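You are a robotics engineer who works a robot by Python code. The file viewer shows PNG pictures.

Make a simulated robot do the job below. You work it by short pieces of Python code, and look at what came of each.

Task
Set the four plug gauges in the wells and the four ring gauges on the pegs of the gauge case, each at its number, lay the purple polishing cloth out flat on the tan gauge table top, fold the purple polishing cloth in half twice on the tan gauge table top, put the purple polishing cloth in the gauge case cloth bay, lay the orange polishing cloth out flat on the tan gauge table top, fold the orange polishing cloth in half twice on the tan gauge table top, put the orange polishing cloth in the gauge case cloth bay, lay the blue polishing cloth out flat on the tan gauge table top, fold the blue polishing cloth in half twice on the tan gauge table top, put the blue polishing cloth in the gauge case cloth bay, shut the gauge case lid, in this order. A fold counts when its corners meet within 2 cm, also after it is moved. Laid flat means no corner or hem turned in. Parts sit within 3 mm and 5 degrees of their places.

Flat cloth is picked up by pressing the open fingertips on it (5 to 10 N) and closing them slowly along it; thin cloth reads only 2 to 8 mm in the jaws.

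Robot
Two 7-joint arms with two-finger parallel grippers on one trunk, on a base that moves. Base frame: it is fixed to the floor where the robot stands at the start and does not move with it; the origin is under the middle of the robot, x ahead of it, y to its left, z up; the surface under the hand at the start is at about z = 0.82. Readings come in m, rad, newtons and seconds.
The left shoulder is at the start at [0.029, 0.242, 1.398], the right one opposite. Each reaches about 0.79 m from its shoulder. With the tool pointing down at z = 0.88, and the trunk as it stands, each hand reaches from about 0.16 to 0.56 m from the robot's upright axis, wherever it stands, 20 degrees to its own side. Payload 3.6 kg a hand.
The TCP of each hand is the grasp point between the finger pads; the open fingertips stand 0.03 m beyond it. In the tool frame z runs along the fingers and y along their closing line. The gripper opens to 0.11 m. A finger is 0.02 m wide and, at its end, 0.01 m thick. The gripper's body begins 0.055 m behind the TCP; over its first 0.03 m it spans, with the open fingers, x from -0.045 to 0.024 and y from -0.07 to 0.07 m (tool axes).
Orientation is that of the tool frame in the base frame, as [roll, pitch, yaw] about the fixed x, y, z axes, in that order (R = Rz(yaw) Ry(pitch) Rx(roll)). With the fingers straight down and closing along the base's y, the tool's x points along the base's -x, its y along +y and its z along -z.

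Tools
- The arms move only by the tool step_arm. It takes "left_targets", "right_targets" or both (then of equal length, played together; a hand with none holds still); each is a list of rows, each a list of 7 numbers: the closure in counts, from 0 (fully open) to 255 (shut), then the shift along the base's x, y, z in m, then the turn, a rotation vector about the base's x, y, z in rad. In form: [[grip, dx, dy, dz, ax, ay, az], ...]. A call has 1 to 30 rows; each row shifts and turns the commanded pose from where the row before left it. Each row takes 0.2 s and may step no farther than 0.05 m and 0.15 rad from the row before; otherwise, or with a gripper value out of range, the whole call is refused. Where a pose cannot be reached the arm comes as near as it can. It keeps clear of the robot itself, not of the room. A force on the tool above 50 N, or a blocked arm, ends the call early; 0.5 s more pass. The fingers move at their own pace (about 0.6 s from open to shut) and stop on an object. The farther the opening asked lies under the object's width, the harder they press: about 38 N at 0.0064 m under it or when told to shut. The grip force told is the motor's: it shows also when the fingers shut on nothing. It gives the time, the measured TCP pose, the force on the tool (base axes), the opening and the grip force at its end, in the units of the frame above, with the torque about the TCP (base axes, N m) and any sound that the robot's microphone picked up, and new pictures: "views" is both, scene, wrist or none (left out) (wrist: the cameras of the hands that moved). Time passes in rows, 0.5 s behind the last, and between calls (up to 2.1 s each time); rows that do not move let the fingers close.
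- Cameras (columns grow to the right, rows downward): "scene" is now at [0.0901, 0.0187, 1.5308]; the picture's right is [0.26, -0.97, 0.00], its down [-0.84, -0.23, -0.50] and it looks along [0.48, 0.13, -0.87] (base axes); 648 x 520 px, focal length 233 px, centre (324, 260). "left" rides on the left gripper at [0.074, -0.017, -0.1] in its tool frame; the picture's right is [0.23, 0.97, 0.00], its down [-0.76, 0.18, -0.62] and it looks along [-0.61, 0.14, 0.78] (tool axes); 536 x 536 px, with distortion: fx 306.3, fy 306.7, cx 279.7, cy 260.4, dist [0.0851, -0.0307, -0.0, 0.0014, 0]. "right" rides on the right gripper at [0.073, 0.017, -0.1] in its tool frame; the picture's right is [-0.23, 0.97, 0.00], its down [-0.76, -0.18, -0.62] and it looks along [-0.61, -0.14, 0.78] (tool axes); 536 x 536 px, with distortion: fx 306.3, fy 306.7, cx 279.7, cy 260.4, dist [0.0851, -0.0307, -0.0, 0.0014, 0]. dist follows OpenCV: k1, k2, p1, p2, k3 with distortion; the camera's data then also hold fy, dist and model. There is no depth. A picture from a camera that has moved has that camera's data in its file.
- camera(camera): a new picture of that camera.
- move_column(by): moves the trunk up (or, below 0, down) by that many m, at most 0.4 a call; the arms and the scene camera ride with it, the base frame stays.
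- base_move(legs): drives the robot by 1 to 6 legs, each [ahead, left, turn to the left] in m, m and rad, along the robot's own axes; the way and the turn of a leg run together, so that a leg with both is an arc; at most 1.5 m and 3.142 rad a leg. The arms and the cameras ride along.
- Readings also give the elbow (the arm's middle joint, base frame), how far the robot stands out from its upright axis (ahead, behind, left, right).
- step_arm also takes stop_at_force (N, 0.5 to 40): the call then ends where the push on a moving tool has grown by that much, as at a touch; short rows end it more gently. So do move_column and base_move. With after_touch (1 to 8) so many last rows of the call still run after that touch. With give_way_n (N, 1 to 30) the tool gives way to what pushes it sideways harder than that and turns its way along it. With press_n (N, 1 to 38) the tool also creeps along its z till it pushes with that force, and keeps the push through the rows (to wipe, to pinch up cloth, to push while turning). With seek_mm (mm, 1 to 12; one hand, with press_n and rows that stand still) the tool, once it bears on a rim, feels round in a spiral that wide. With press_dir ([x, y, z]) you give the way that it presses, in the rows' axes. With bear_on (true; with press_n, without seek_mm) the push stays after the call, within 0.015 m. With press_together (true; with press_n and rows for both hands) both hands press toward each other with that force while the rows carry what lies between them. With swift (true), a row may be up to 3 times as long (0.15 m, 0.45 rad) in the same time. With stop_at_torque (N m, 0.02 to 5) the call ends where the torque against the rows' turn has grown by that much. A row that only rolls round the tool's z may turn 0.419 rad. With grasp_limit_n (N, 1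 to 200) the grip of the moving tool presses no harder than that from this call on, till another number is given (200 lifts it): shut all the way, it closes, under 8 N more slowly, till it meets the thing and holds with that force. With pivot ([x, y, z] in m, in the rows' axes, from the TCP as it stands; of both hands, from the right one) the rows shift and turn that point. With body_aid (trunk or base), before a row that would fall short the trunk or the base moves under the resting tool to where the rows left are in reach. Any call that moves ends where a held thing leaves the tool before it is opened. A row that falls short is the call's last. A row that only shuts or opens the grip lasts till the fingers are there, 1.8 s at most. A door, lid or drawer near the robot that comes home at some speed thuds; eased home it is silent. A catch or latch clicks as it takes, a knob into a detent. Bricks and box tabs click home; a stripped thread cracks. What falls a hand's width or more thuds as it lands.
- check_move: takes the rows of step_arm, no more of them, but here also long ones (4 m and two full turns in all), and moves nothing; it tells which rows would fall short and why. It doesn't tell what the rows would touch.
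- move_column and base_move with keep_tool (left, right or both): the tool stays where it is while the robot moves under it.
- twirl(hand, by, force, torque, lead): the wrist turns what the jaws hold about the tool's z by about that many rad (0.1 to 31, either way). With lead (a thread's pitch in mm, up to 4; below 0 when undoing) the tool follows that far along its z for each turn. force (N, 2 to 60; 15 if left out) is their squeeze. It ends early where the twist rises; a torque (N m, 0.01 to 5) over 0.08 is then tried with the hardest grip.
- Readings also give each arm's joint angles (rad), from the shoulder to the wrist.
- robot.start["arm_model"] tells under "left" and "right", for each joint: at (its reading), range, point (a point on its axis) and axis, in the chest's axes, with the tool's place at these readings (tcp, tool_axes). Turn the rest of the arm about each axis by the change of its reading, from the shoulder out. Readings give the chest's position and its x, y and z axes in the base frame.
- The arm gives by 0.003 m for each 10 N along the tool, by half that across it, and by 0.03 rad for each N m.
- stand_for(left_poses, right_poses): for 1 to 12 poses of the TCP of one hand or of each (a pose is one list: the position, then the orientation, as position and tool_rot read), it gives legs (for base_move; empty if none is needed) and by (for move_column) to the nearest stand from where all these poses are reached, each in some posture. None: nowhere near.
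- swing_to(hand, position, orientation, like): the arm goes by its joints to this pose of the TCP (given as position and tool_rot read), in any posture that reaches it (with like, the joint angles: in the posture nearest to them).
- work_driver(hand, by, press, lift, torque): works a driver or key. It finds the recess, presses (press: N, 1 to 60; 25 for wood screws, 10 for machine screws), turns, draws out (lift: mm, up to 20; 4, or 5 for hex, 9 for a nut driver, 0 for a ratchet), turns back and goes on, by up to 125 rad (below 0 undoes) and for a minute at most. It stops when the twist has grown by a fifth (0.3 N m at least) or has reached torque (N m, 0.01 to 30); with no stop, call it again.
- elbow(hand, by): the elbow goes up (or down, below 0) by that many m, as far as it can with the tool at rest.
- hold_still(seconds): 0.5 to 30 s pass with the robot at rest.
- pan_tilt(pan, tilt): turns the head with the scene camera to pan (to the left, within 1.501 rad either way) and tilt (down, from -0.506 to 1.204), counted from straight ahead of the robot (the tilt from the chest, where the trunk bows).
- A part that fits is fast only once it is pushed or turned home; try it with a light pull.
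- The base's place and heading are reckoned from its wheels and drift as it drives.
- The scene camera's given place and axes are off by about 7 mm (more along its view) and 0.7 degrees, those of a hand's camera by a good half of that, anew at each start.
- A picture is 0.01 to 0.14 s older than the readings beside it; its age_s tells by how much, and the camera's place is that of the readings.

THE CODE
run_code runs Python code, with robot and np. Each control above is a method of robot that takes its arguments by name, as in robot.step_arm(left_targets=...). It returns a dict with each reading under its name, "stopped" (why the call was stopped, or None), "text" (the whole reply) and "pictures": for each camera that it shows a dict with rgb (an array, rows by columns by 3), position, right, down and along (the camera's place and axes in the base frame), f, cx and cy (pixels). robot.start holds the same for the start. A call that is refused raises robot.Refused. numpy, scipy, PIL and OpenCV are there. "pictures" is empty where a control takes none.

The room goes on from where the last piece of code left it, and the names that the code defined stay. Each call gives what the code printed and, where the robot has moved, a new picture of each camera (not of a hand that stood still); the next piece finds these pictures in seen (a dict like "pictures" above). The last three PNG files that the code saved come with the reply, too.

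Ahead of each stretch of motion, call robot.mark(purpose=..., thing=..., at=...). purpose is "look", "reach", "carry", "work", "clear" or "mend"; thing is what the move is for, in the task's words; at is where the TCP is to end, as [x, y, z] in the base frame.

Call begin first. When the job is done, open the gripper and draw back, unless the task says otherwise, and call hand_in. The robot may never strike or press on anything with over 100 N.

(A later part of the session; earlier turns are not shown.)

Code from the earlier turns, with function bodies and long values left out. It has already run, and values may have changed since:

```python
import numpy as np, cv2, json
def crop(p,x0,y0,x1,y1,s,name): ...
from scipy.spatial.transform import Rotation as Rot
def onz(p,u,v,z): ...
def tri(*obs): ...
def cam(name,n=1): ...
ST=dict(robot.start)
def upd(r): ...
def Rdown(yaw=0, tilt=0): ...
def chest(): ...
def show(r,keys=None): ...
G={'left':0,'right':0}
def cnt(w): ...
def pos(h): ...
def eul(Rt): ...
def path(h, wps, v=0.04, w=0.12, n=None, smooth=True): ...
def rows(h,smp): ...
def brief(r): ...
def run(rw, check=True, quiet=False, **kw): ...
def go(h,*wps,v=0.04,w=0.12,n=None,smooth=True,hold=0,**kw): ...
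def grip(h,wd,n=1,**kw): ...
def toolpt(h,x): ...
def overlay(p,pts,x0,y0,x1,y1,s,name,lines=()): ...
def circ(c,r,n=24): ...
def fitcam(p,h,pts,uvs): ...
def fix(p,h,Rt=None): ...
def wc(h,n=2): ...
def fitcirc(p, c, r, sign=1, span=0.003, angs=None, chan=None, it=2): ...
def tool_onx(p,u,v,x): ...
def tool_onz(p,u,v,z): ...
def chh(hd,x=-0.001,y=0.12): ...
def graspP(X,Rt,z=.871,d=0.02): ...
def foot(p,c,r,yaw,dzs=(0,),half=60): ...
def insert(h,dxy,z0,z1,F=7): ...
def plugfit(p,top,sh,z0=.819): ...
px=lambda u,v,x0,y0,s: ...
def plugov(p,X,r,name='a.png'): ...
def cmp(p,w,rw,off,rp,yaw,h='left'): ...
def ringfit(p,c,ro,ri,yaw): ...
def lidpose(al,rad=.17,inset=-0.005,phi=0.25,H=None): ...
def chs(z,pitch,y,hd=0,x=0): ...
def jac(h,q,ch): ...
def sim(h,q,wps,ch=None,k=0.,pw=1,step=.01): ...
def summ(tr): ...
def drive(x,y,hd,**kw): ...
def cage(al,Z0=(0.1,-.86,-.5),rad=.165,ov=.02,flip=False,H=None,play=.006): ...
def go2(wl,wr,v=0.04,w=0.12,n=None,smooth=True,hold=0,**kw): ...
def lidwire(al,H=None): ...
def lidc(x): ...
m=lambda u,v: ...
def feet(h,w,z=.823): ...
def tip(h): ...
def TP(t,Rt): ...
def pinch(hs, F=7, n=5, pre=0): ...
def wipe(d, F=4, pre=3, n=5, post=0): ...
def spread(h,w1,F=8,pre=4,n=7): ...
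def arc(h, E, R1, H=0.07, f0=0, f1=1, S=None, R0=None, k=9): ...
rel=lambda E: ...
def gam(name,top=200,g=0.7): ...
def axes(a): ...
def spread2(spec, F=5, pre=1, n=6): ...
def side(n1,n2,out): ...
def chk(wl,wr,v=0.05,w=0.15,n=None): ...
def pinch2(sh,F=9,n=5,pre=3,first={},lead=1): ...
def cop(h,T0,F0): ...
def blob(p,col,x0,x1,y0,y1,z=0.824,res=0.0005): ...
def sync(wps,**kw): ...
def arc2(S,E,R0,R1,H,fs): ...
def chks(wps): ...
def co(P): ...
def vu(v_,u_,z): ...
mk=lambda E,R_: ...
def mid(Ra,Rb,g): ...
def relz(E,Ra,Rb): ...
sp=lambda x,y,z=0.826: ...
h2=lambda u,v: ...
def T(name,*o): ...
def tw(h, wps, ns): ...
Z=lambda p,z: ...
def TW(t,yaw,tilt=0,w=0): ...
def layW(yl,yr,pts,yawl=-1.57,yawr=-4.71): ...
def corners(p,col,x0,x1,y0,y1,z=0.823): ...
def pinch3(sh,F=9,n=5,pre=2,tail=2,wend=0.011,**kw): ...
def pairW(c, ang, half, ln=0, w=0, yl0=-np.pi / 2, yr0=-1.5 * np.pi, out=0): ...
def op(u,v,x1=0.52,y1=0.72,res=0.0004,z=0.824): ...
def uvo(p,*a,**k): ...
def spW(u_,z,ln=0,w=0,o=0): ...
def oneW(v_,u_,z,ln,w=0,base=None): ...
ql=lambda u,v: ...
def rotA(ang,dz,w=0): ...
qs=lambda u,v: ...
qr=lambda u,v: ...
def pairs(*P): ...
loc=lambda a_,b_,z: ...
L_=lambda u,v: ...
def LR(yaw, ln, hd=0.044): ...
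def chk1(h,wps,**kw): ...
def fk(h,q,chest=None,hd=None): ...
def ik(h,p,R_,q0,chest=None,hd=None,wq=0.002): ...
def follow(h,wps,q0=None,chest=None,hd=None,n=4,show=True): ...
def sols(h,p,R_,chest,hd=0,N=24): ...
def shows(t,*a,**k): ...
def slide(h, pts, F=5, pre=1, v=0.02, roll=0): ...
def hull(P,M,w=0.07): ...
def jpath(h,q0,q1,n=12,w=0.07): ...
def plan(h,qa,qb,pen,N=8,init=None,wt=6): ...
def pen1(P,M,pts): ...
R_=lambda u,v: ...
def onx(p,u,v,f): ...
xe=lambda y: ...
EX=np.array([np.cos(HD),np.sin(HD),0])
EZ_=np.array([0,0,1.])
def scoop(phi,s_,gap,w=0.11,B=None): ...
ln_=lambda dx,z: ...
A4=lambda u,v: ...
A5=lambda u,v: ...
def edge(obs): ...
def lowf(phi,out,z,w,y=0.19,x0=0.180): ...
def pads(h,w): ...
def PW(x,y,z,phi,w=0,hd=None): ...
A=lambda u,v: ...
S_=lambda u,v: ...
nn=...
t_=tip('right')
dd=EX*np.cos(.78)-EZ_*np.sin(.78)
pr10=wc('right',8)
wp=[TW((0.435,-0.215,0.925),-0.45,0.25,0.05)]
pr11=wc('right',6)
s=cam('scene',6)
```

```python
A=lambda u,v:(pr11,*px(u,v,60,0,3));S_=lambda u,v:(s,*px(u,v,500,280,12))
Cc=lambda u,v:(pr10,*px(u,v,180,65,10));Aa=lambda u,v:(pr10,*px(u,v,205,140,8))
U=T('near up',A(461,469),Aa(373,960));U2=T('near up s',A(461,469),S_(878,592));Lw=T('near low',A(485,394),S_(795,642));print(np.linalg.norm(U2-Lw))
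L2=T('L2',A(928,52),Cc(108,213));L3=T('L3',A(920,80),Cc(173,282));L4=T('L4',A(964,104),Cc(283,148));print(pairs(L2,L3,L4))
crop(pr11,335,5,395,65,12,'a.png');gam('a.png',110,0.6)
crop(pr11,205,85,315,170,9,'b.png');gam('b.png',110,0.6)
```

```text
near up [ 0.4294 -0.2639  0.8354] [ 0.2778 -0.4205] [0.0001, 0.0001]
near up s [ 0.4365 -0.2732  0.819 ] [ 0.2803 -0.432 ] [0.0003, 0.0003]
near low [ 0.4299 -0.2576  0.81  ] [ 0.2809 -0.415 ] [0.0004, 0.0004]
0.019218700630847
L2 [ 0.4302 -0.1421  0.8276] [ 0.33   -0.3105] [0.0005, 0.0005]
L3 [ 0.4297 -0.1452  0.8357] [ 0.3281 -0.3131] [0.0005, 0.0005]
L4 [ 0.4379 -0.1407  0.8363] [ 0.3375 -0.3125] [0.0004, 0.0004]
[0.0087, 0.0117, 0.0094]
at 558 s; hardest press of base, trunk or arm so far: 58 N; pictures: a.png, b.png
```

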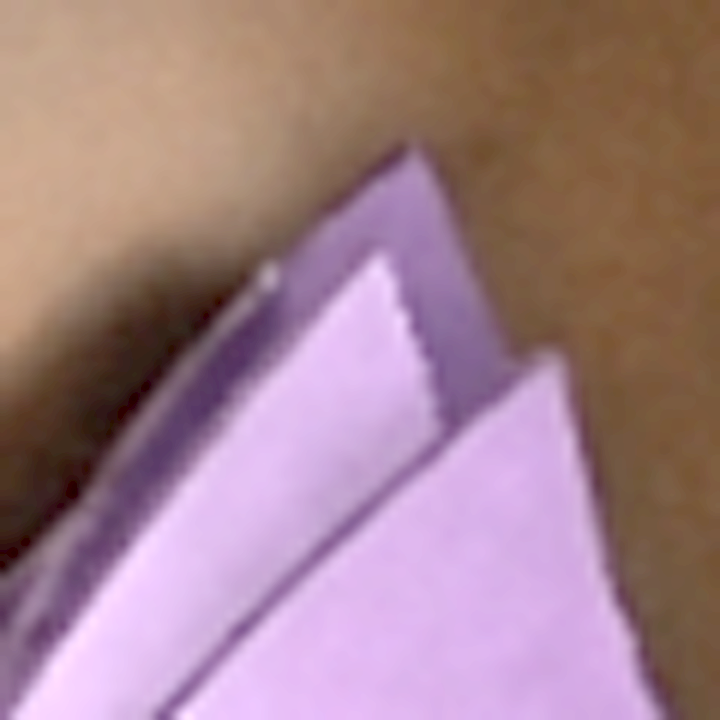

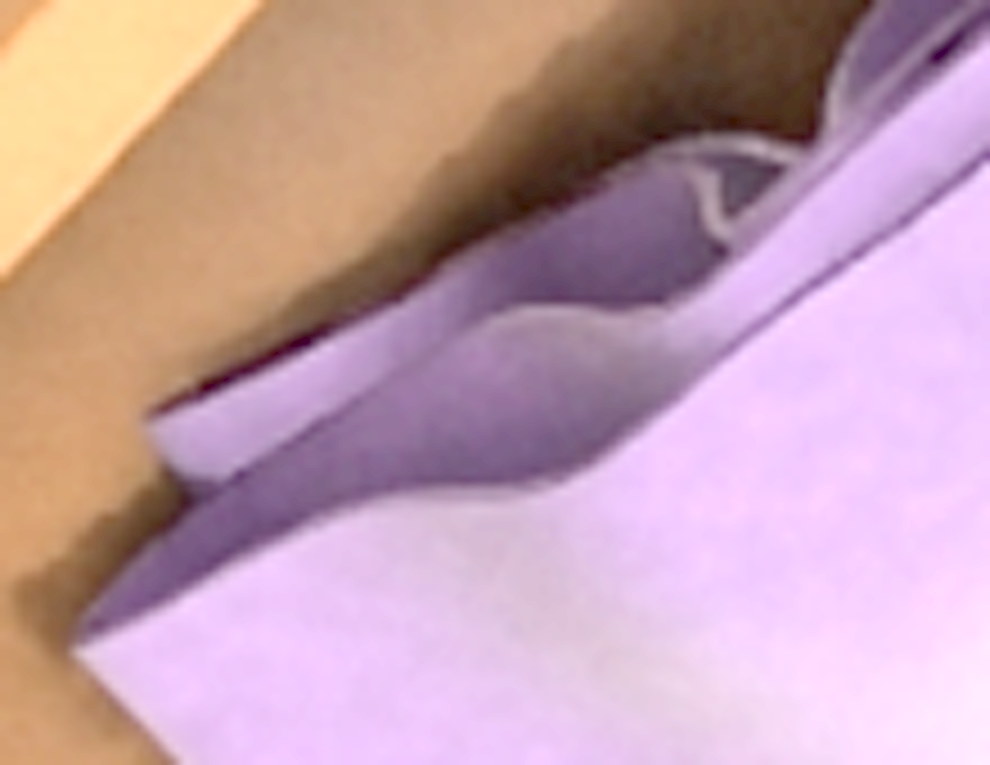

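```python
print(np.linalg.norm(onz(*A(485,394),0.829)-U), onz(pr11,*px(268,268,335,5,12),0.831),np.linalg.norm(onz(pr11,*px(268,268,335,5,12),0.831)-L4))
s=cam('scene',10);pl=wc('left',8)
crop(s,270,235,340,285,14,'a.png');gam('a.png',230,0.8)
crop(pl,405,275,536,370,8,'b.png');gam('b.png',200,0.8)
print(ST['chest position'],ST['trunk travel left (down, up)'])
for ln in(0,0.3,0.6):
    R_=LR(-1.2,ln,-0.2);p=TP((0.66,0.45,0.825),R_)
    print(ln,chk1('left',[(p+[0,0,.06],R_,.05),(p,R_,.05)])[:400])
    print('   ',robot.stand_for(left_poses=[list(p)+list(R_.as_euler('xyz'))])['text'][:300])
```

```text
0.017891788199536164 [ 0.4291 -0.1492  0.831 ] 0.013343364012596571
[0.0437, 0.3561, 1.2135] [-0.327, 0.436]
0 left hand would fall short: row 1, 2 (row 1: the arm is stretched; short by 0.018 m and 0.017 rad; the last pose is in reach with the trunk moved by -0.2 m; with body_aid the robot looks for a place from which the rows are in reach)
    legs: [[0.0, 0.0, -0.524]]
by: -0.1
0.3 every row is in reach
    legs: []
by: -0.2
0.6 every row is in reach
    legs: []
by: -0.1
at 558 s; hardest press of base, trunk or arm so far: 58 N; pictures: scene, a.png, b.png
```

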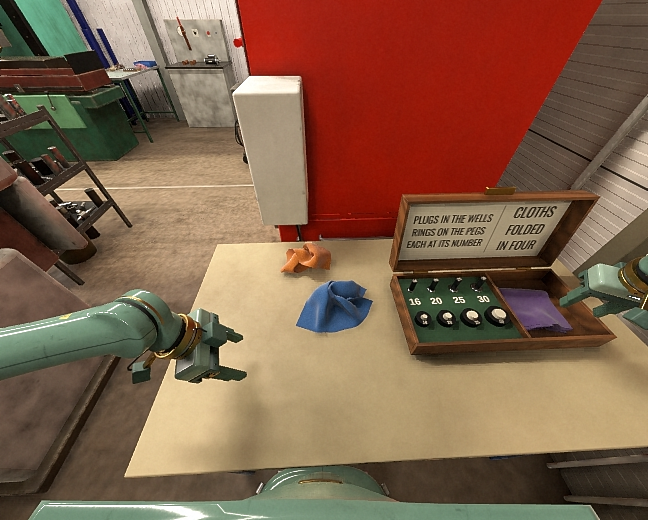

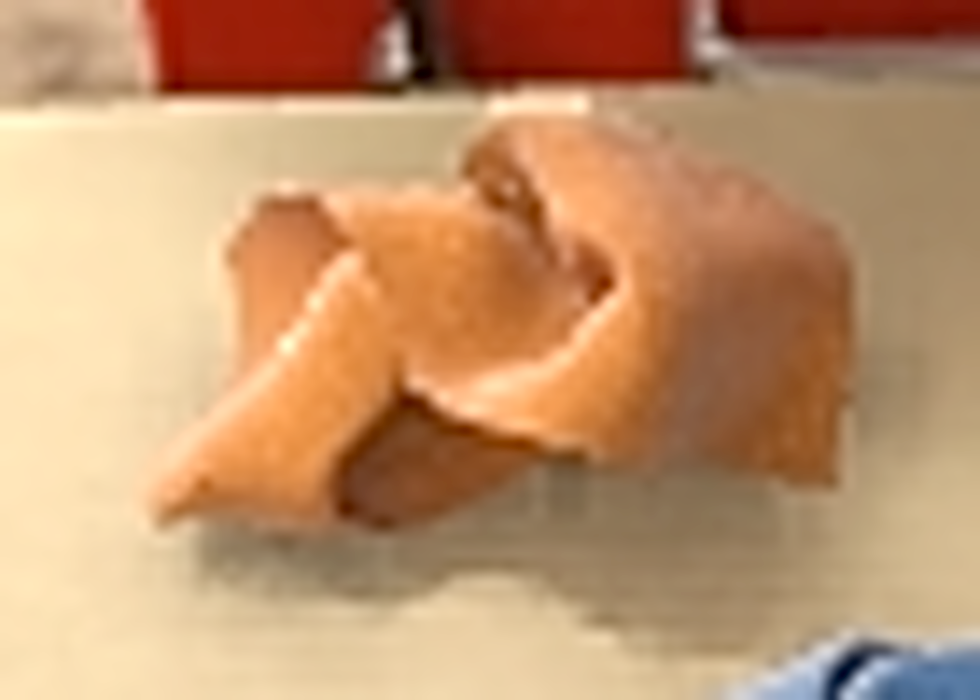

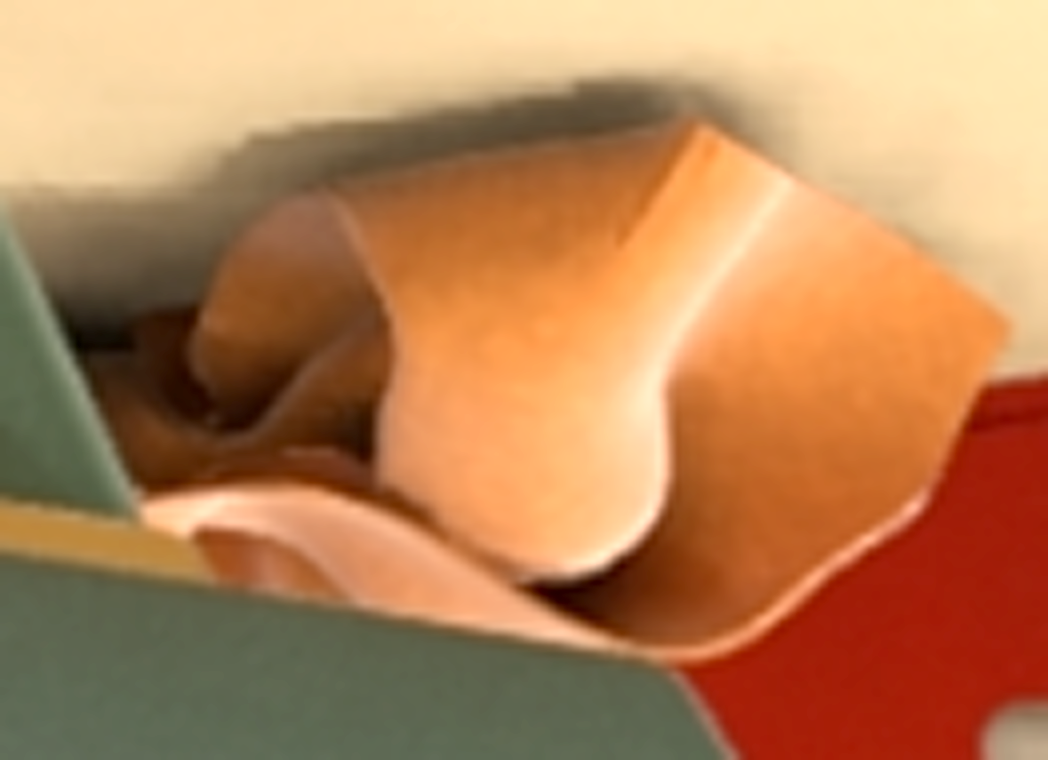

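```python
wl=[TW((0.48,0.52,0.93),-0.7,0.4,0.05),TW((0.655,0.435,0.935),-0.25,0.35,0.05)]
wr=[TW((0.41,-0.12,0.97),0.0,0.1,0.05),TW((0.37,0.08,0.97),0.7,0.0,0.05)]
print(chk(wl,wr,0.035,0.12));follow('right',wr)
robot.mark(purpose='reach',thing='orange polishing cloth',at=[0.66,0.45,0.86])
go2(wl,wr,v=0.035,w=0.12)
po1=wc('left',4)
crop(po1,100,0,480,300,3,'a.png');gam('a.png',230,0.8)
```

```text
(12, 'every row is in reach')
    [-0.24  1.99 -0.02  1.88  2.13 -1.15  0.64] 0.0 elbow [ 0.13 -0.17  1.32]
    [-0.66  2.24  0.54  2.26  2.05 -1.19  0.69] 0.0 elbow [ 0.22 -0.12  1.34]
t 561.4
 left p [0.6451, 0.4372, 0.9632] rot [-3.14, 0.349, 2.895] F [0.1, 0.0, -0.4] w 0.0510 gf 0.0 elbow [0.36 0.64 1.14] q [ 1.4  0.2 -1.3  1.1  1.5 -1.6  1.1]
 right p [0.3698, 0.0794, 1.0001] rot [3.136, -0.002, -2.444] F [0.2, -0.1, 0.0] w 0.0491 gf 0.0 elbow [ 0.23 -0.1   1.37] q [-0.6  2.3  0.4  2.3  2.1 -1.   0.6]
 >> left joints allow a turn about the tool's z of: [4.014, -1.92]
 >> right joints allow a turn about the tool's z of: [2.618, -3.84]
at 561 s; hardest press of base, trunk or arm so far: 58 N; pictures: scene, right, left, a.png
```

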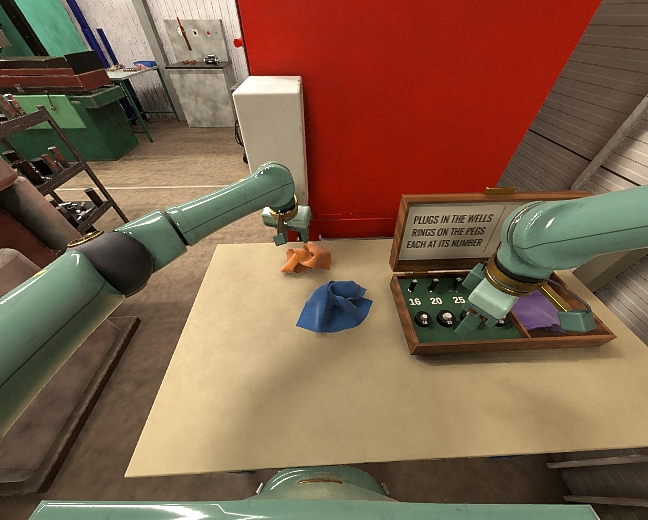

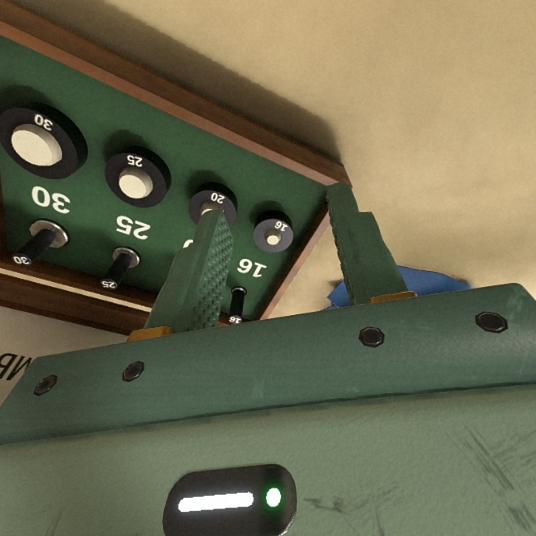

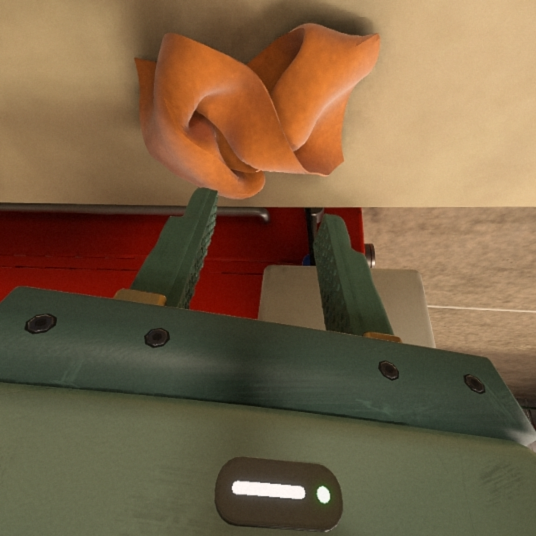

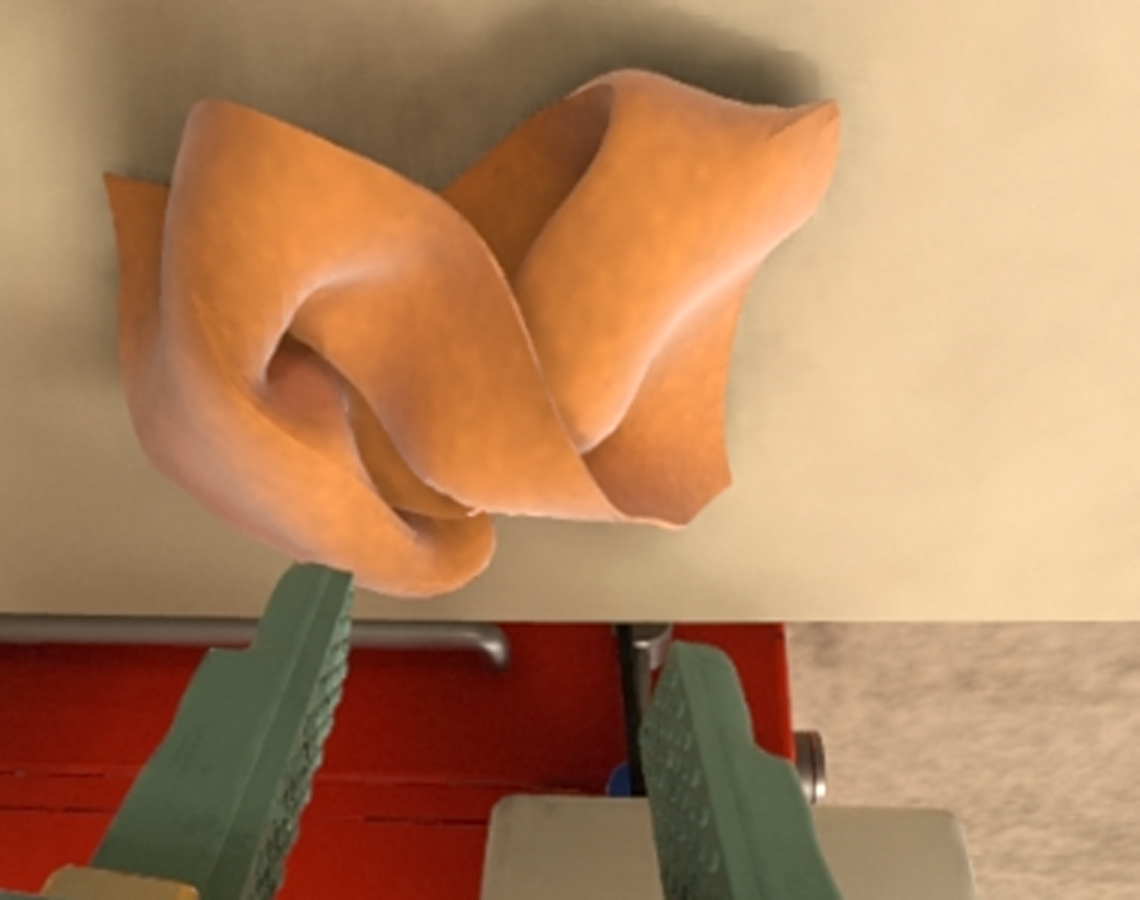

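```python
s=cam('scene',8)
O=lambda u,v:(po1,*px(u,v,100,0,3));S_=lambda u,v:(s,*px(u,v,270,235,14));P_=lambda u,v:(pl,*px(u,v,405,275,8))
def T3(n,*o):
    X,e=tri(*o);print(n,X.round(4),e);return X
T3('A',O(105,173),S_(835,487));print(onz(*O(105,173),0.821))
T3('B',O(730,485),P_(1010,325));print(onz(*O(730,485),0.821))
T3('kink',O(835,103),P_(697,120),S_(155,520))
T3('top front',O(205,100),S_(610,455))
T3('hem mid',O(445,200),S_(410,385))
T3('B hem up',O(685,527),P_(925,500))
T3('curl',O(625,70),P_(330,190),S_(335,510))
T3('back',O(480,510),S_(465,195))
crop(po1,120,20,220,180,6,'a.png');gam('a.png',200,0.7)
```

```text
A [0.6379 0.3389 0.8215] [0.0003, 0.0003]
[0.6378 0.3389 0.821 ]
B [0.6993 0.4793 0.8367] [0.0015, 0.0015]
[0.7138 0.4828 0.821 ]
kink [0.6201 0.4861 0.8301] [0.0014, 0.0024, 0.0011]
top front [0.6035 0.386  0.8705] [0.0001, 0.0001]
hem mid [0.6074 0.4252 0.888 ] [0.0009, 0.0009]
B hem up [0.6914 0.4673 0.861 ] [0.0012, 0.0012]
curl [0.6137 0.4458 0.8339] [0.0032, 0.0068, 0.0054]
back [0.6824 0.4208 0.8689] [0.0003, 0.0003]
at 561 s; hardest press of base, trunk or arm so far: 58 N; pictures: a.png
```

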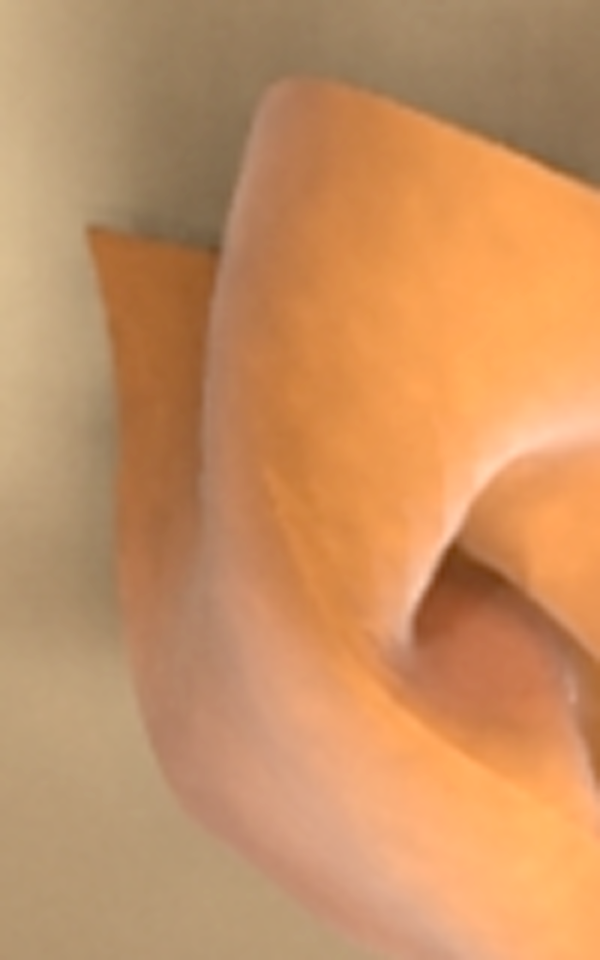

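```python
def LW(t,yaw,ln,w=0,hd=0.0):
    # yaw about z, then lean toward heading hd+pi by ln
    R_=Rot.from_rotvec(-axes(hd)[1]*ln)*Rdown(yaw);return (TP(t,R_),R_,w)
wp=[LW((0.68,0.47,0.935),-1.3,0.42,0.04,-0.1),LW((0.685,0.475,0.905),-2.45,0.48,0.04,-0.1)]
print(chk1('left',wp+[LW((0.70,0.472,0.83),-2.45,0.48,0.04,-0.1)]));follow('left',wp+[LW((0.70,0.472,0.83),-2.45,0.48,0.04,-0.1)])
go('left',*wp,v=0.03,w=0.135,quiet=True)
po2=wc('left',4)
crop(po2,100,0,480,330,3,'a.png');gam('a.png',230,0.8)
```

```text
every row is in reach
    [ 1.44  0.29 -1.34  1.08  1.45 -1.49 -0.06] 0.0 elbow [0.36 0.66 1.14]
    [ 1.41  0.31 -1.43  1.09  1.36 -1.33 -1.22] 0.0 elbow [0.36 0.66 1.13]
    [ 1.31  0.17 -1.44  0.77  1.27 -1.1  -1.42] 0.0 elbow [0.36 0.62 1.1 ]
at 565 s; hardest press of base, trunk or arm so far: 58 N; pictures: scene, left, a.png
```

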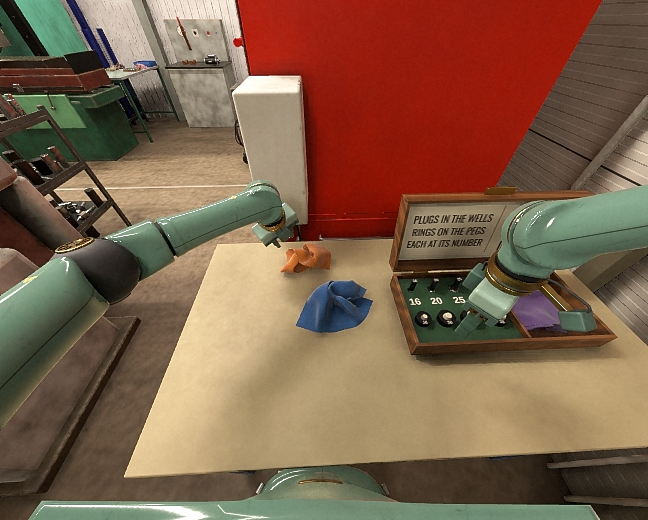

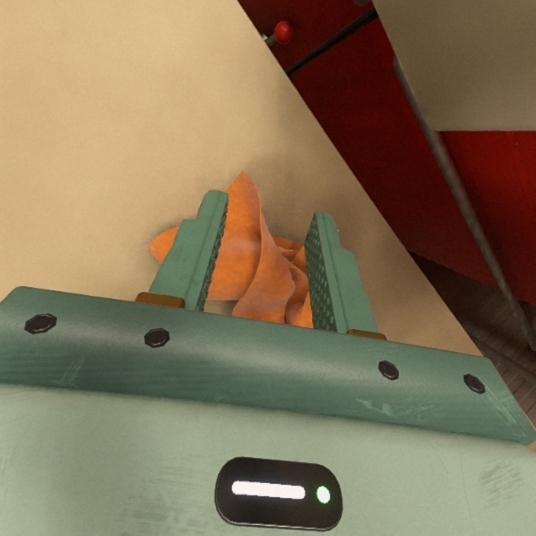

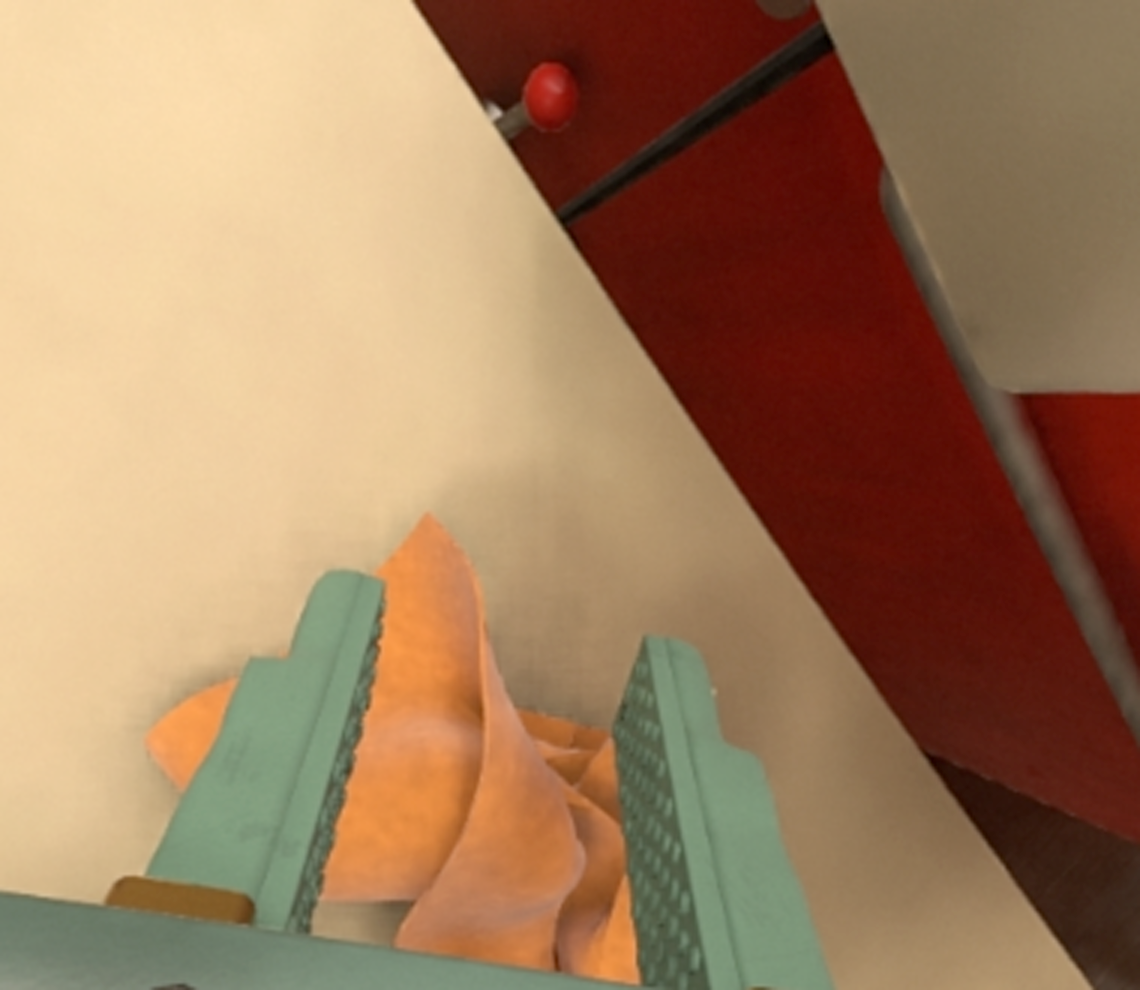

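```python
O2=lambda u,v:(po2,*px(u,v,100,0,3))
B=T3('B',O(730,485),O2(428,513));K_=T3('kink',O(835,103),O2(146,742))
def curve3(pa,ca,pb,cb,n=200):
    # match each point of curve ca (picture pa) to the curve cb (picture pb)
    cb=np.array(cb,float);t=np.linspace(0,len(cb)-1,n);cb=np.c_[np.interp(t,range(len(cb)),cb[:,0]),np.interp(t,range(len(cb)),cb[:,1])];out=[]
    for a in ca:
        best=min((tri((pa,*a),(pb,*b)) for b in cb),key=lambda r:r[1][0]);out.append(best[0]);print(a,best[0].round(4),best[1])
    return np.array(out)
f=lambda L:[px(u,v,100,0,3) for u,v in L]
H1=curve3(po1,f([(705,508),(685,527),(650,523),(620,515),(600,490),(580,455)]),po2,f([(428,513),(465,555),(483,610),(484,700),(482,780),(465,830),(430,885),(398,940)]))
R_=LW((0,0,0),-2.45,0.48,0,-0.1)[1]
print('tool frame rel. B',R_.inv().apply(H1-B).round(3),R_.inv().apply(K_-B).round(3),R_.as_matrix().round(2))
```

```text
B [0.7021 0.4813 0.8343] [0.0006, 0.0006]
kink [0.6214 0.4883 0.8278] [0.0005, 0.0005]
(334.66666666666663, 169.0) [0.7002 0.4741 0.8456] [0.0001, 0.0001]
(328.0, 175.33333333333334) [0.6941 0.4684 0.8593] [0.0, 0.0]
(316.33333333333337, 174.0) [0.6798 0.4593 0.8739] [0.0, 0.0]
(306.33333333333337, 171.33333333333334) [0.6683 0.4527 0.8844] [0.0001, 0.0001]
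(299.66666666666663, 163.0) [0.6678 0.4484 0.8776] [0.0002, 0.0002]
(293.0, 151.33333333333334) [0.6687 0.4434 0.8661] [0.0, 0.0]
tool frame rel. B [[-0.002  0.008 -0.011]
 [-0.006  0.014 -0.025]
 [-0.017  0.017 -0.044]
 [-0.026  0.019 -0.059]
 [-0.031  0.02  -0.053]
 [-0.037  0.021 -0.042]] [-0.053 -0.052 -0.032] [[ 0.69  0.56  0.46]
 [ 0.65 -0.76 -0.05]
 [ 0.32  0.33 -0.89]]
at 565 s; hardest press of base, trunk or arm so far: 58 N; pictures: none, as the robot has not moved
```

```python
wp=[LW((0.70,0.475,0.87),-2.95,0.48,0.036,-0.1),LW((0.712,0.474,0.838),-2.95,0.48,0.036,-0.1),LW((0.701,0.474,0.833),-2.95,0.48,0.036,-0.1)]
print(chk1('left',wp))
go('left',*wp,v=0.014,w=0.12,quiet=True)
po3=wc('left',3);crop(po3,130,60,430,330,3,'a.png');gam('a.png',230,0.8)
grip('left',0.018,1,quiet=True);grip('left',0,2)
po4=wc('left',3);crop(po4,130,60,430,330,3,'b.png');gam('b.png',230,0.8)
```

```text
every row is in reach
t 569.5
 left p [0.6874, 0.4755, 0.8598] rot [2.993, -0.452, 0.225] F [0.2, -0.2, -0.4] w 0.0018 gf 37.9 elbow [0.36 0.62 1.1 ] q [ 1.3  0.2 -1.4  0.8  1.3 -1.1 -1.9]
 right p [0.3702, 0.0794, 0.9997] rot [3.136, 0.0, -2.444] F [0.0, -0.1, 0.0] w 0.0491 gf 0.0 elbow [ 0.23 -0.1   1.37] q [-0.6  2.3  0.4  2.3  2.1 -1.   0.6]
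 >> left joints allow a turn about the tool's z of: [1.047, -5.061]
at 570 s; hardest press of base, trunk or arm so far: 58 N; pictures: scene, left, a.png, b.png
```

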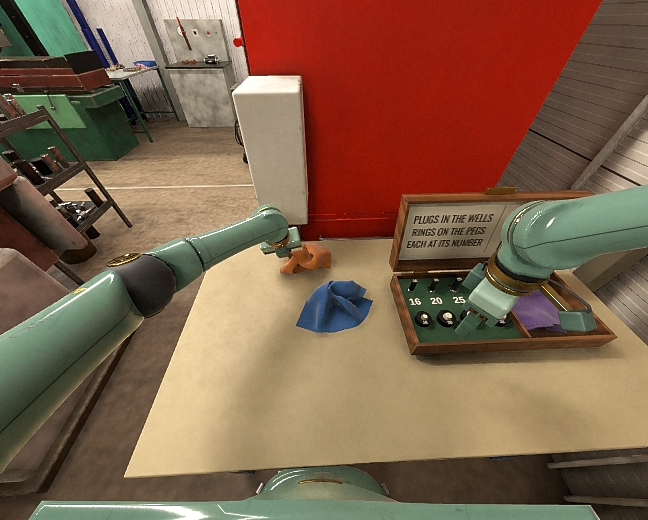

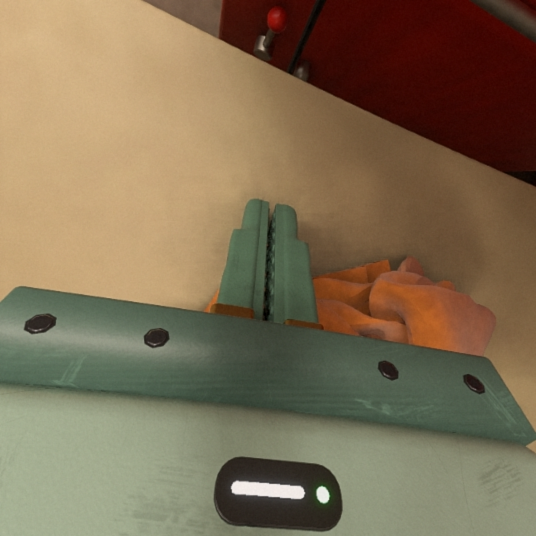

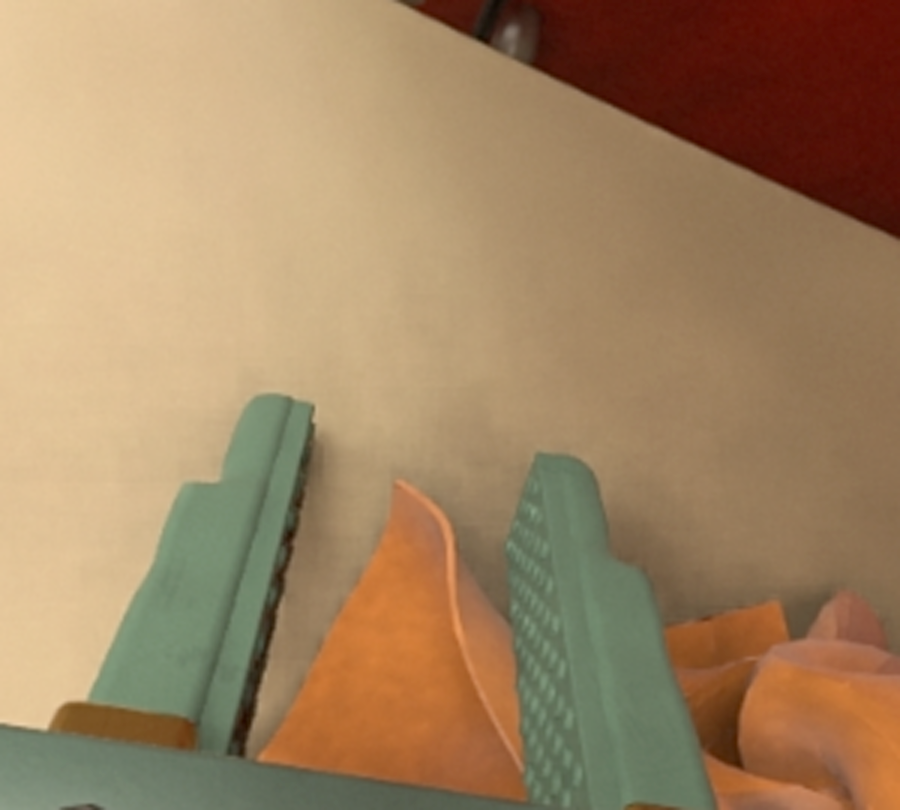

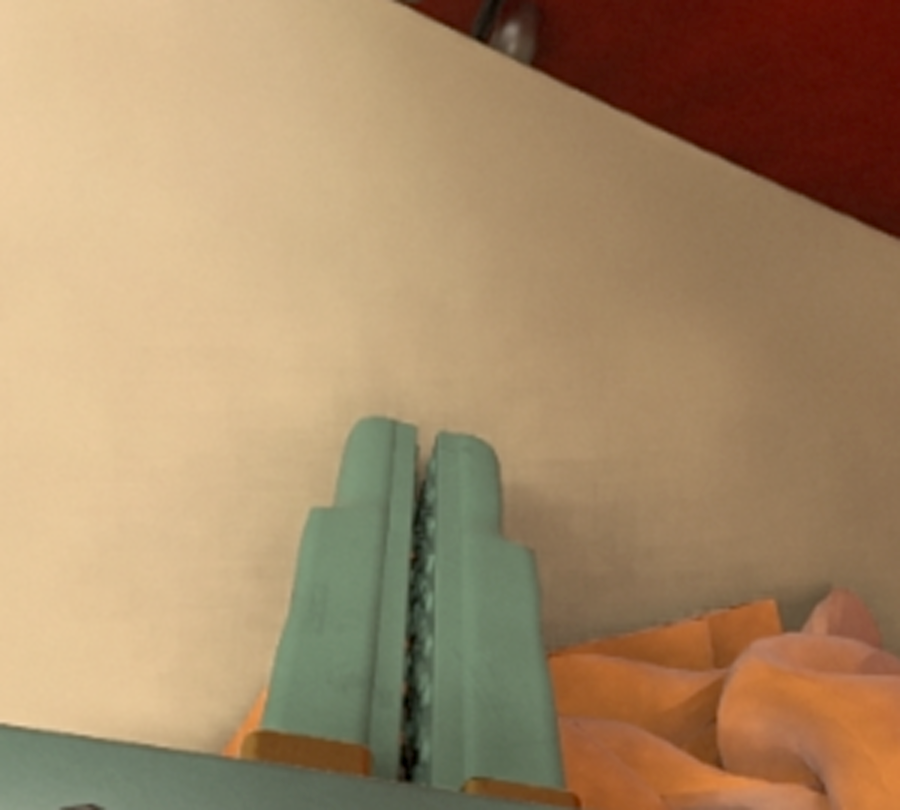

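```python
wp=[LW((0.685,0.49,0.92),-2.95,0.5,0,-0.1),LW((0.65,0.52,1.06),-2.95,0.55,0,-0.1),LW((0.58,0.56,1.19),-2.95,0.6,0,-0.1)]
print(chk1('left',wp));follow('left',wp)
robot.mark(purpose='work',thing='orange polishing cloth',at=[0.58,0.56,1.21])
go('left',*wp,v=0.03)
s=cam('scene',3);crop(s,170,90,370,300,4.5,'a.png')
```

```text
every row is in reach
    [ 1.43  0.37 -1.42  1.16  1.36 -1.35 -1.71] 0.0 elbow [0.36 0.68 1.14]
    [ 1.64  0.57 -1.37  1.51  1.6  -1.63 -1.52] 0.0 elbow [0.34 0.74 1.2 ]
    [ 1.92  0.77 -1.35  1.77  1.92 -1.86 -1.37] 0.0 elbow [0.3  0.79 1.27]
t 573.0
 left p [0.5633, 0.5616, 1.2144] rot [2.95, -0.578, 0.249] F [0.4, -1.1, -0.4] w 0.0018 gf 38.7 elbow [0.3  0.79 1.27] q [ 1.9  0.8 -1.3  1.8  1.9 -1.9 -1.4]
 right p [0.3702, 0.0795, 0.9997] rot [3.136, -0.002, -2.444] F [-0.1, -0.1, -0.1] w 0.0491 gf 0.0 elbow [ 0.23 -0.1   1.37] q [-0.6  2.3  0.4  2.3  2.1 -1.   0.6]
 >> left joints allow a turn about the tool's z of: [1.745, -4.538]
at 573 s; hardest press of base, trunk or arm so far: 58 N; pictures: scene, left, a.png
```

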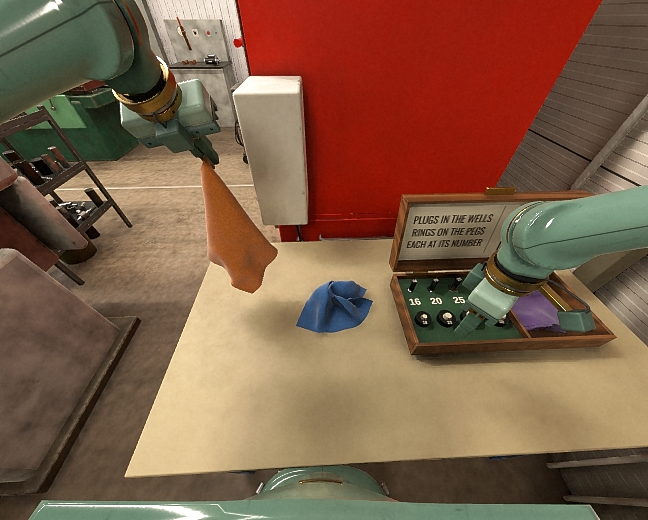

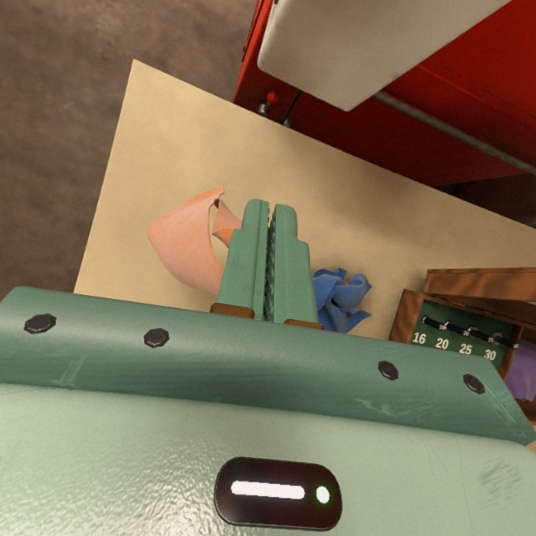

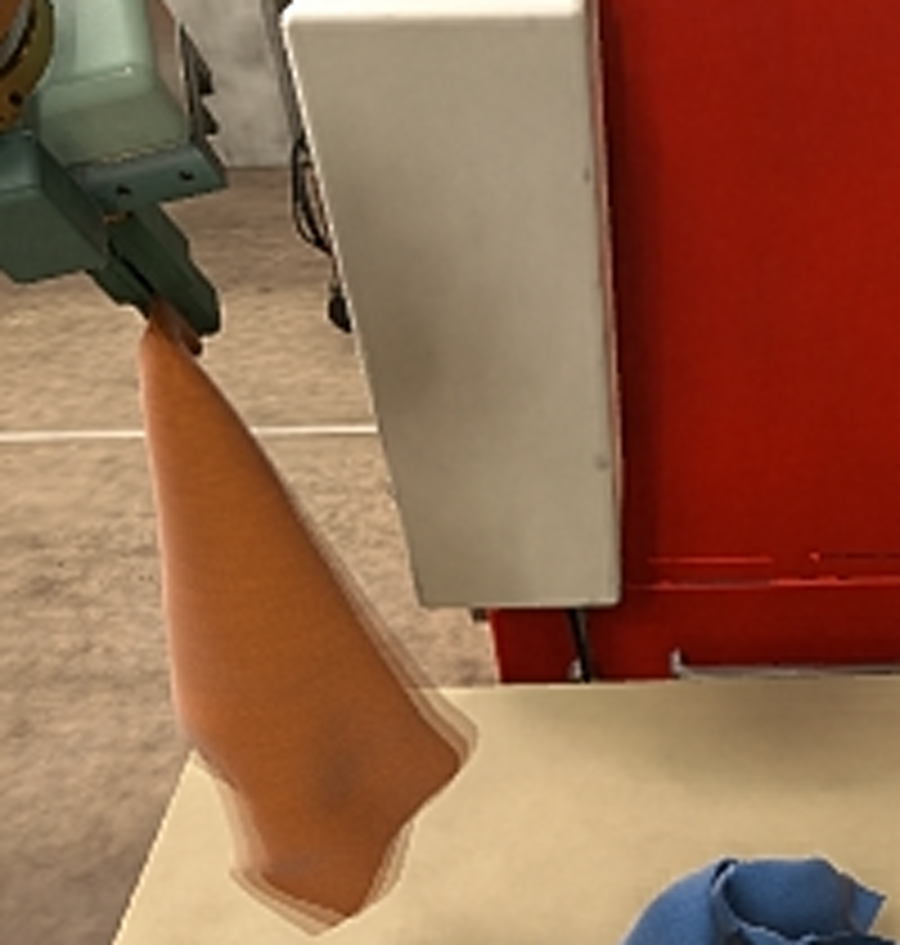

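```python
s=cam('scene',1);po5=wc('left',1);pr_=wc('right',1)
crop(s,190,140,300,300,6,'a.png');gam('a.png',200,0.7)
crop(po5,135,170,275,310,7,'b.png')
```

```text
at 576 s; hardest press of base, trunk or arm so far: 58 N; pictures: a.png, b.png
```

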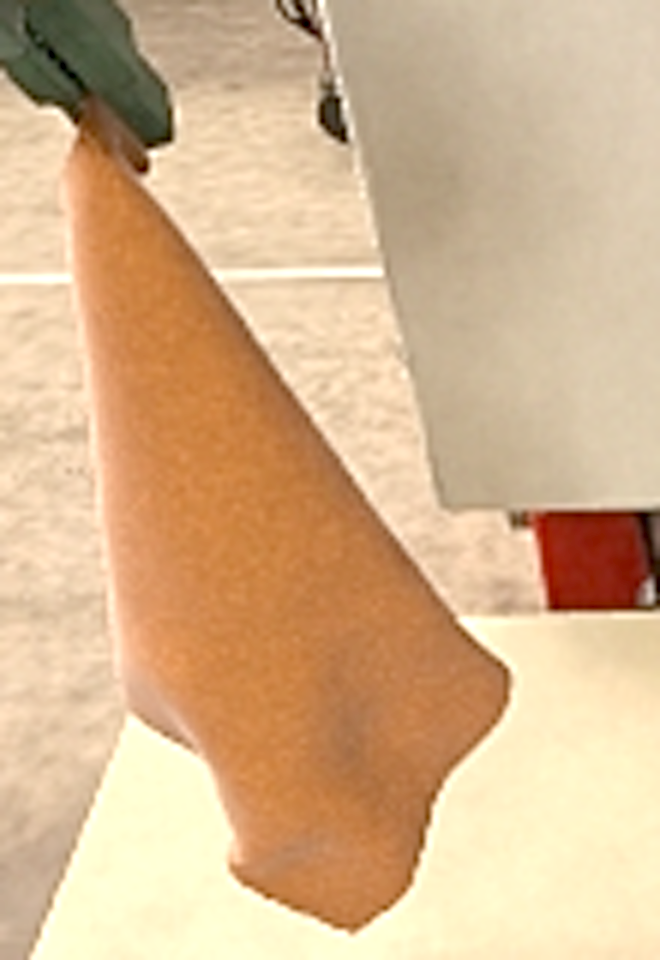

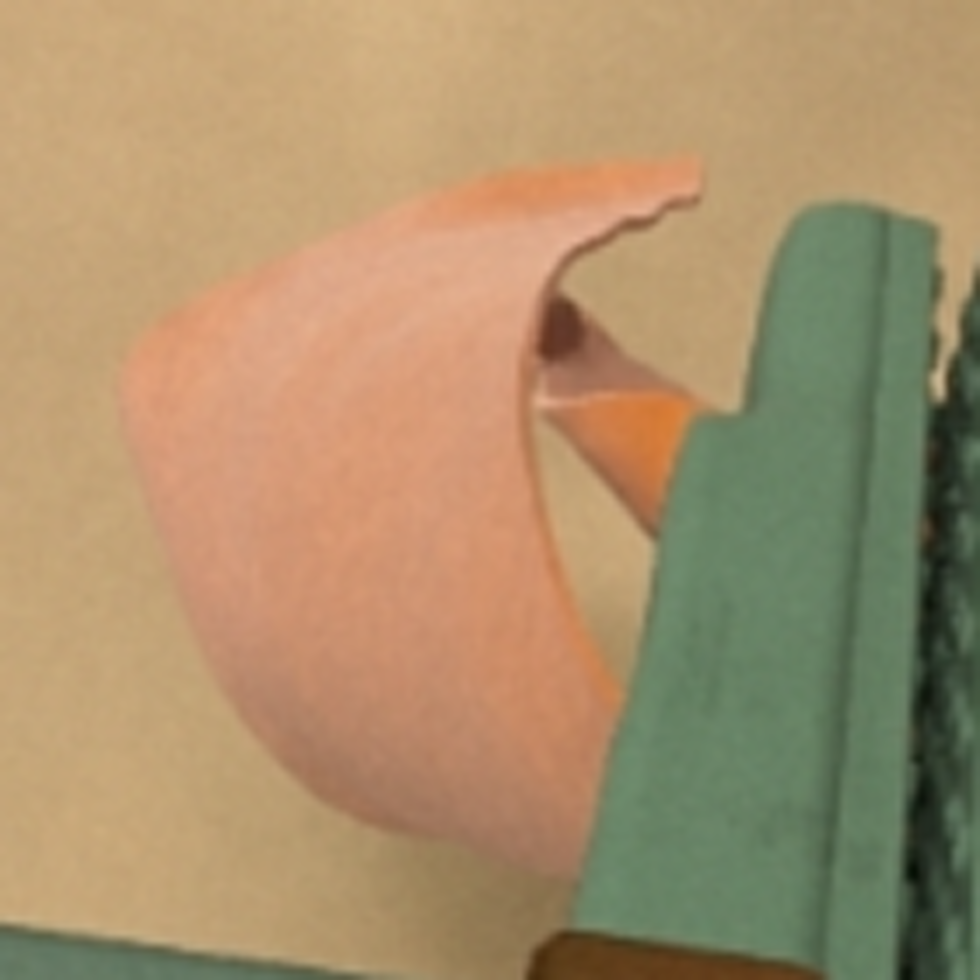

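```python
Cg=onz(po5,*px(700,175,135,170,7),0.95);Cg2=onz(po5,*px(480,178,135,170,7),0.94);print(Cg,Cg2,Cg-tip('left'),onz(po5,*px(540,402,135,170,7),0.95)-tip('left'))
r=upd(robot.base_move(legs=[[-0.047,0.012,0.0],[0.0,0.166,0.0]]));print(r['stopped'],ST['robot x, y, heading'],tip('left'),tip('right'))
```

```text
[0.617  0.5555 0.95  ] [0.6039 0.5902 0.94  ] [ 0.0367 -0.0046 -0.2397] [-0.0102  0.0093 -0.2397]
None [-0.0463, 0.5288, -0.003] [0.5355 0.7348 1.1899] [0.3253 0.254  0.97  ]
at 581 s; hardest press of base, trunk or arm so far: 58 N; pictures: scene, right, left
```

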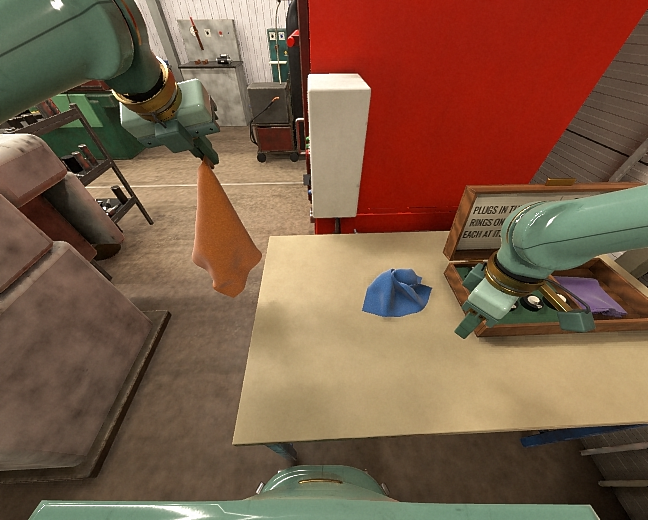

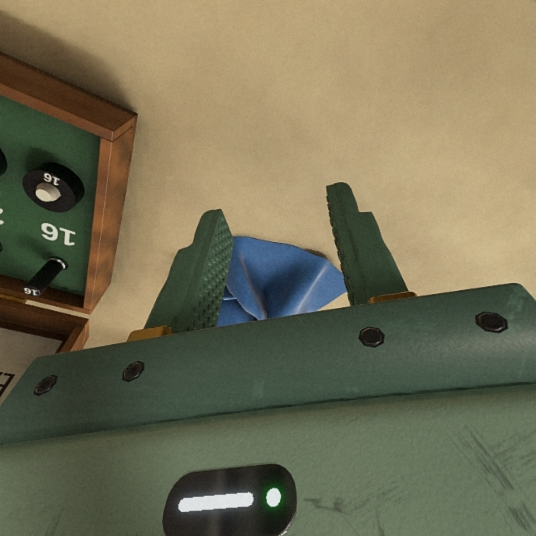

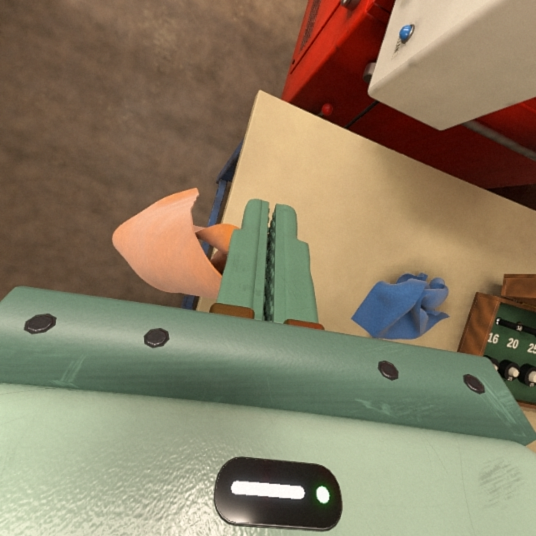

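```python
wl=[LW((0.46,0.61,1.23),-3.6,0.6,0,-0.75)]
hdg=np.radians(70);dv=axes(hdg)[0];Cx=np.array([0.487,0.584,0.99])
wr=[TW(Cx-dv*0.085,hdg,1.35,0.045)]
follow('left',wl);follow('right',wr);print(chk(wl,wr,0.03,0.12))
robot.mark(purpose='reach',thing='orange polishing cloth',at=Cx.tolist())
go2(wl,wr,v=0.02,w=0.1)
```

```text
[ 1.92  0.64 -1.19  1.84  2.16 -1.79 -1.79] 0.0 elbow [0.28 0.94 1.28]
    [-1.12  2.54  0.59  1.93  1.37  0.64 -0.14] 0.0298 elbow [0.28 0.12 1.27]
(14, 'right hand would fall short: row 12, 13 (row 12: joint 1, 7 at its end (1 is at the shoulder); short by 0.02 m and 0.122 rad; another posture of the arm reaches the last pose; with body_aid the robot looks for a place from which the rows are in reach)')
NOT RUN: right hand would fall short: row 13, 14, 15 (row 13: joint 1, 7 at its end (1 is at the shoulder); short by 0.009 m and 0.052 rad; another posture of the arm reaches the last pose; with body_aid the robot looks for a place from which the rows are in reach)
Traceback (most recent call last):
  File "code281", line 6, in <module>
    go2(wl,wr,v=0.02,w=0.1)
    ~~~^^^^^^^^^^^^^^^^^^^^
  File "code57", line 6, in go2
    return run(rw,**kw)
  File "code15", line 40, in run
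    if 'fall short' in t: print('NOT RUN:',t);raise RuntimeError('reach')
                                              ^^^^^^^^^^^^^^^^^^^^^^^^^^^
RuntimeError: reach
at 583 s; hardest press of base, trunk or arm so far: 58 N; pictures: scene
```

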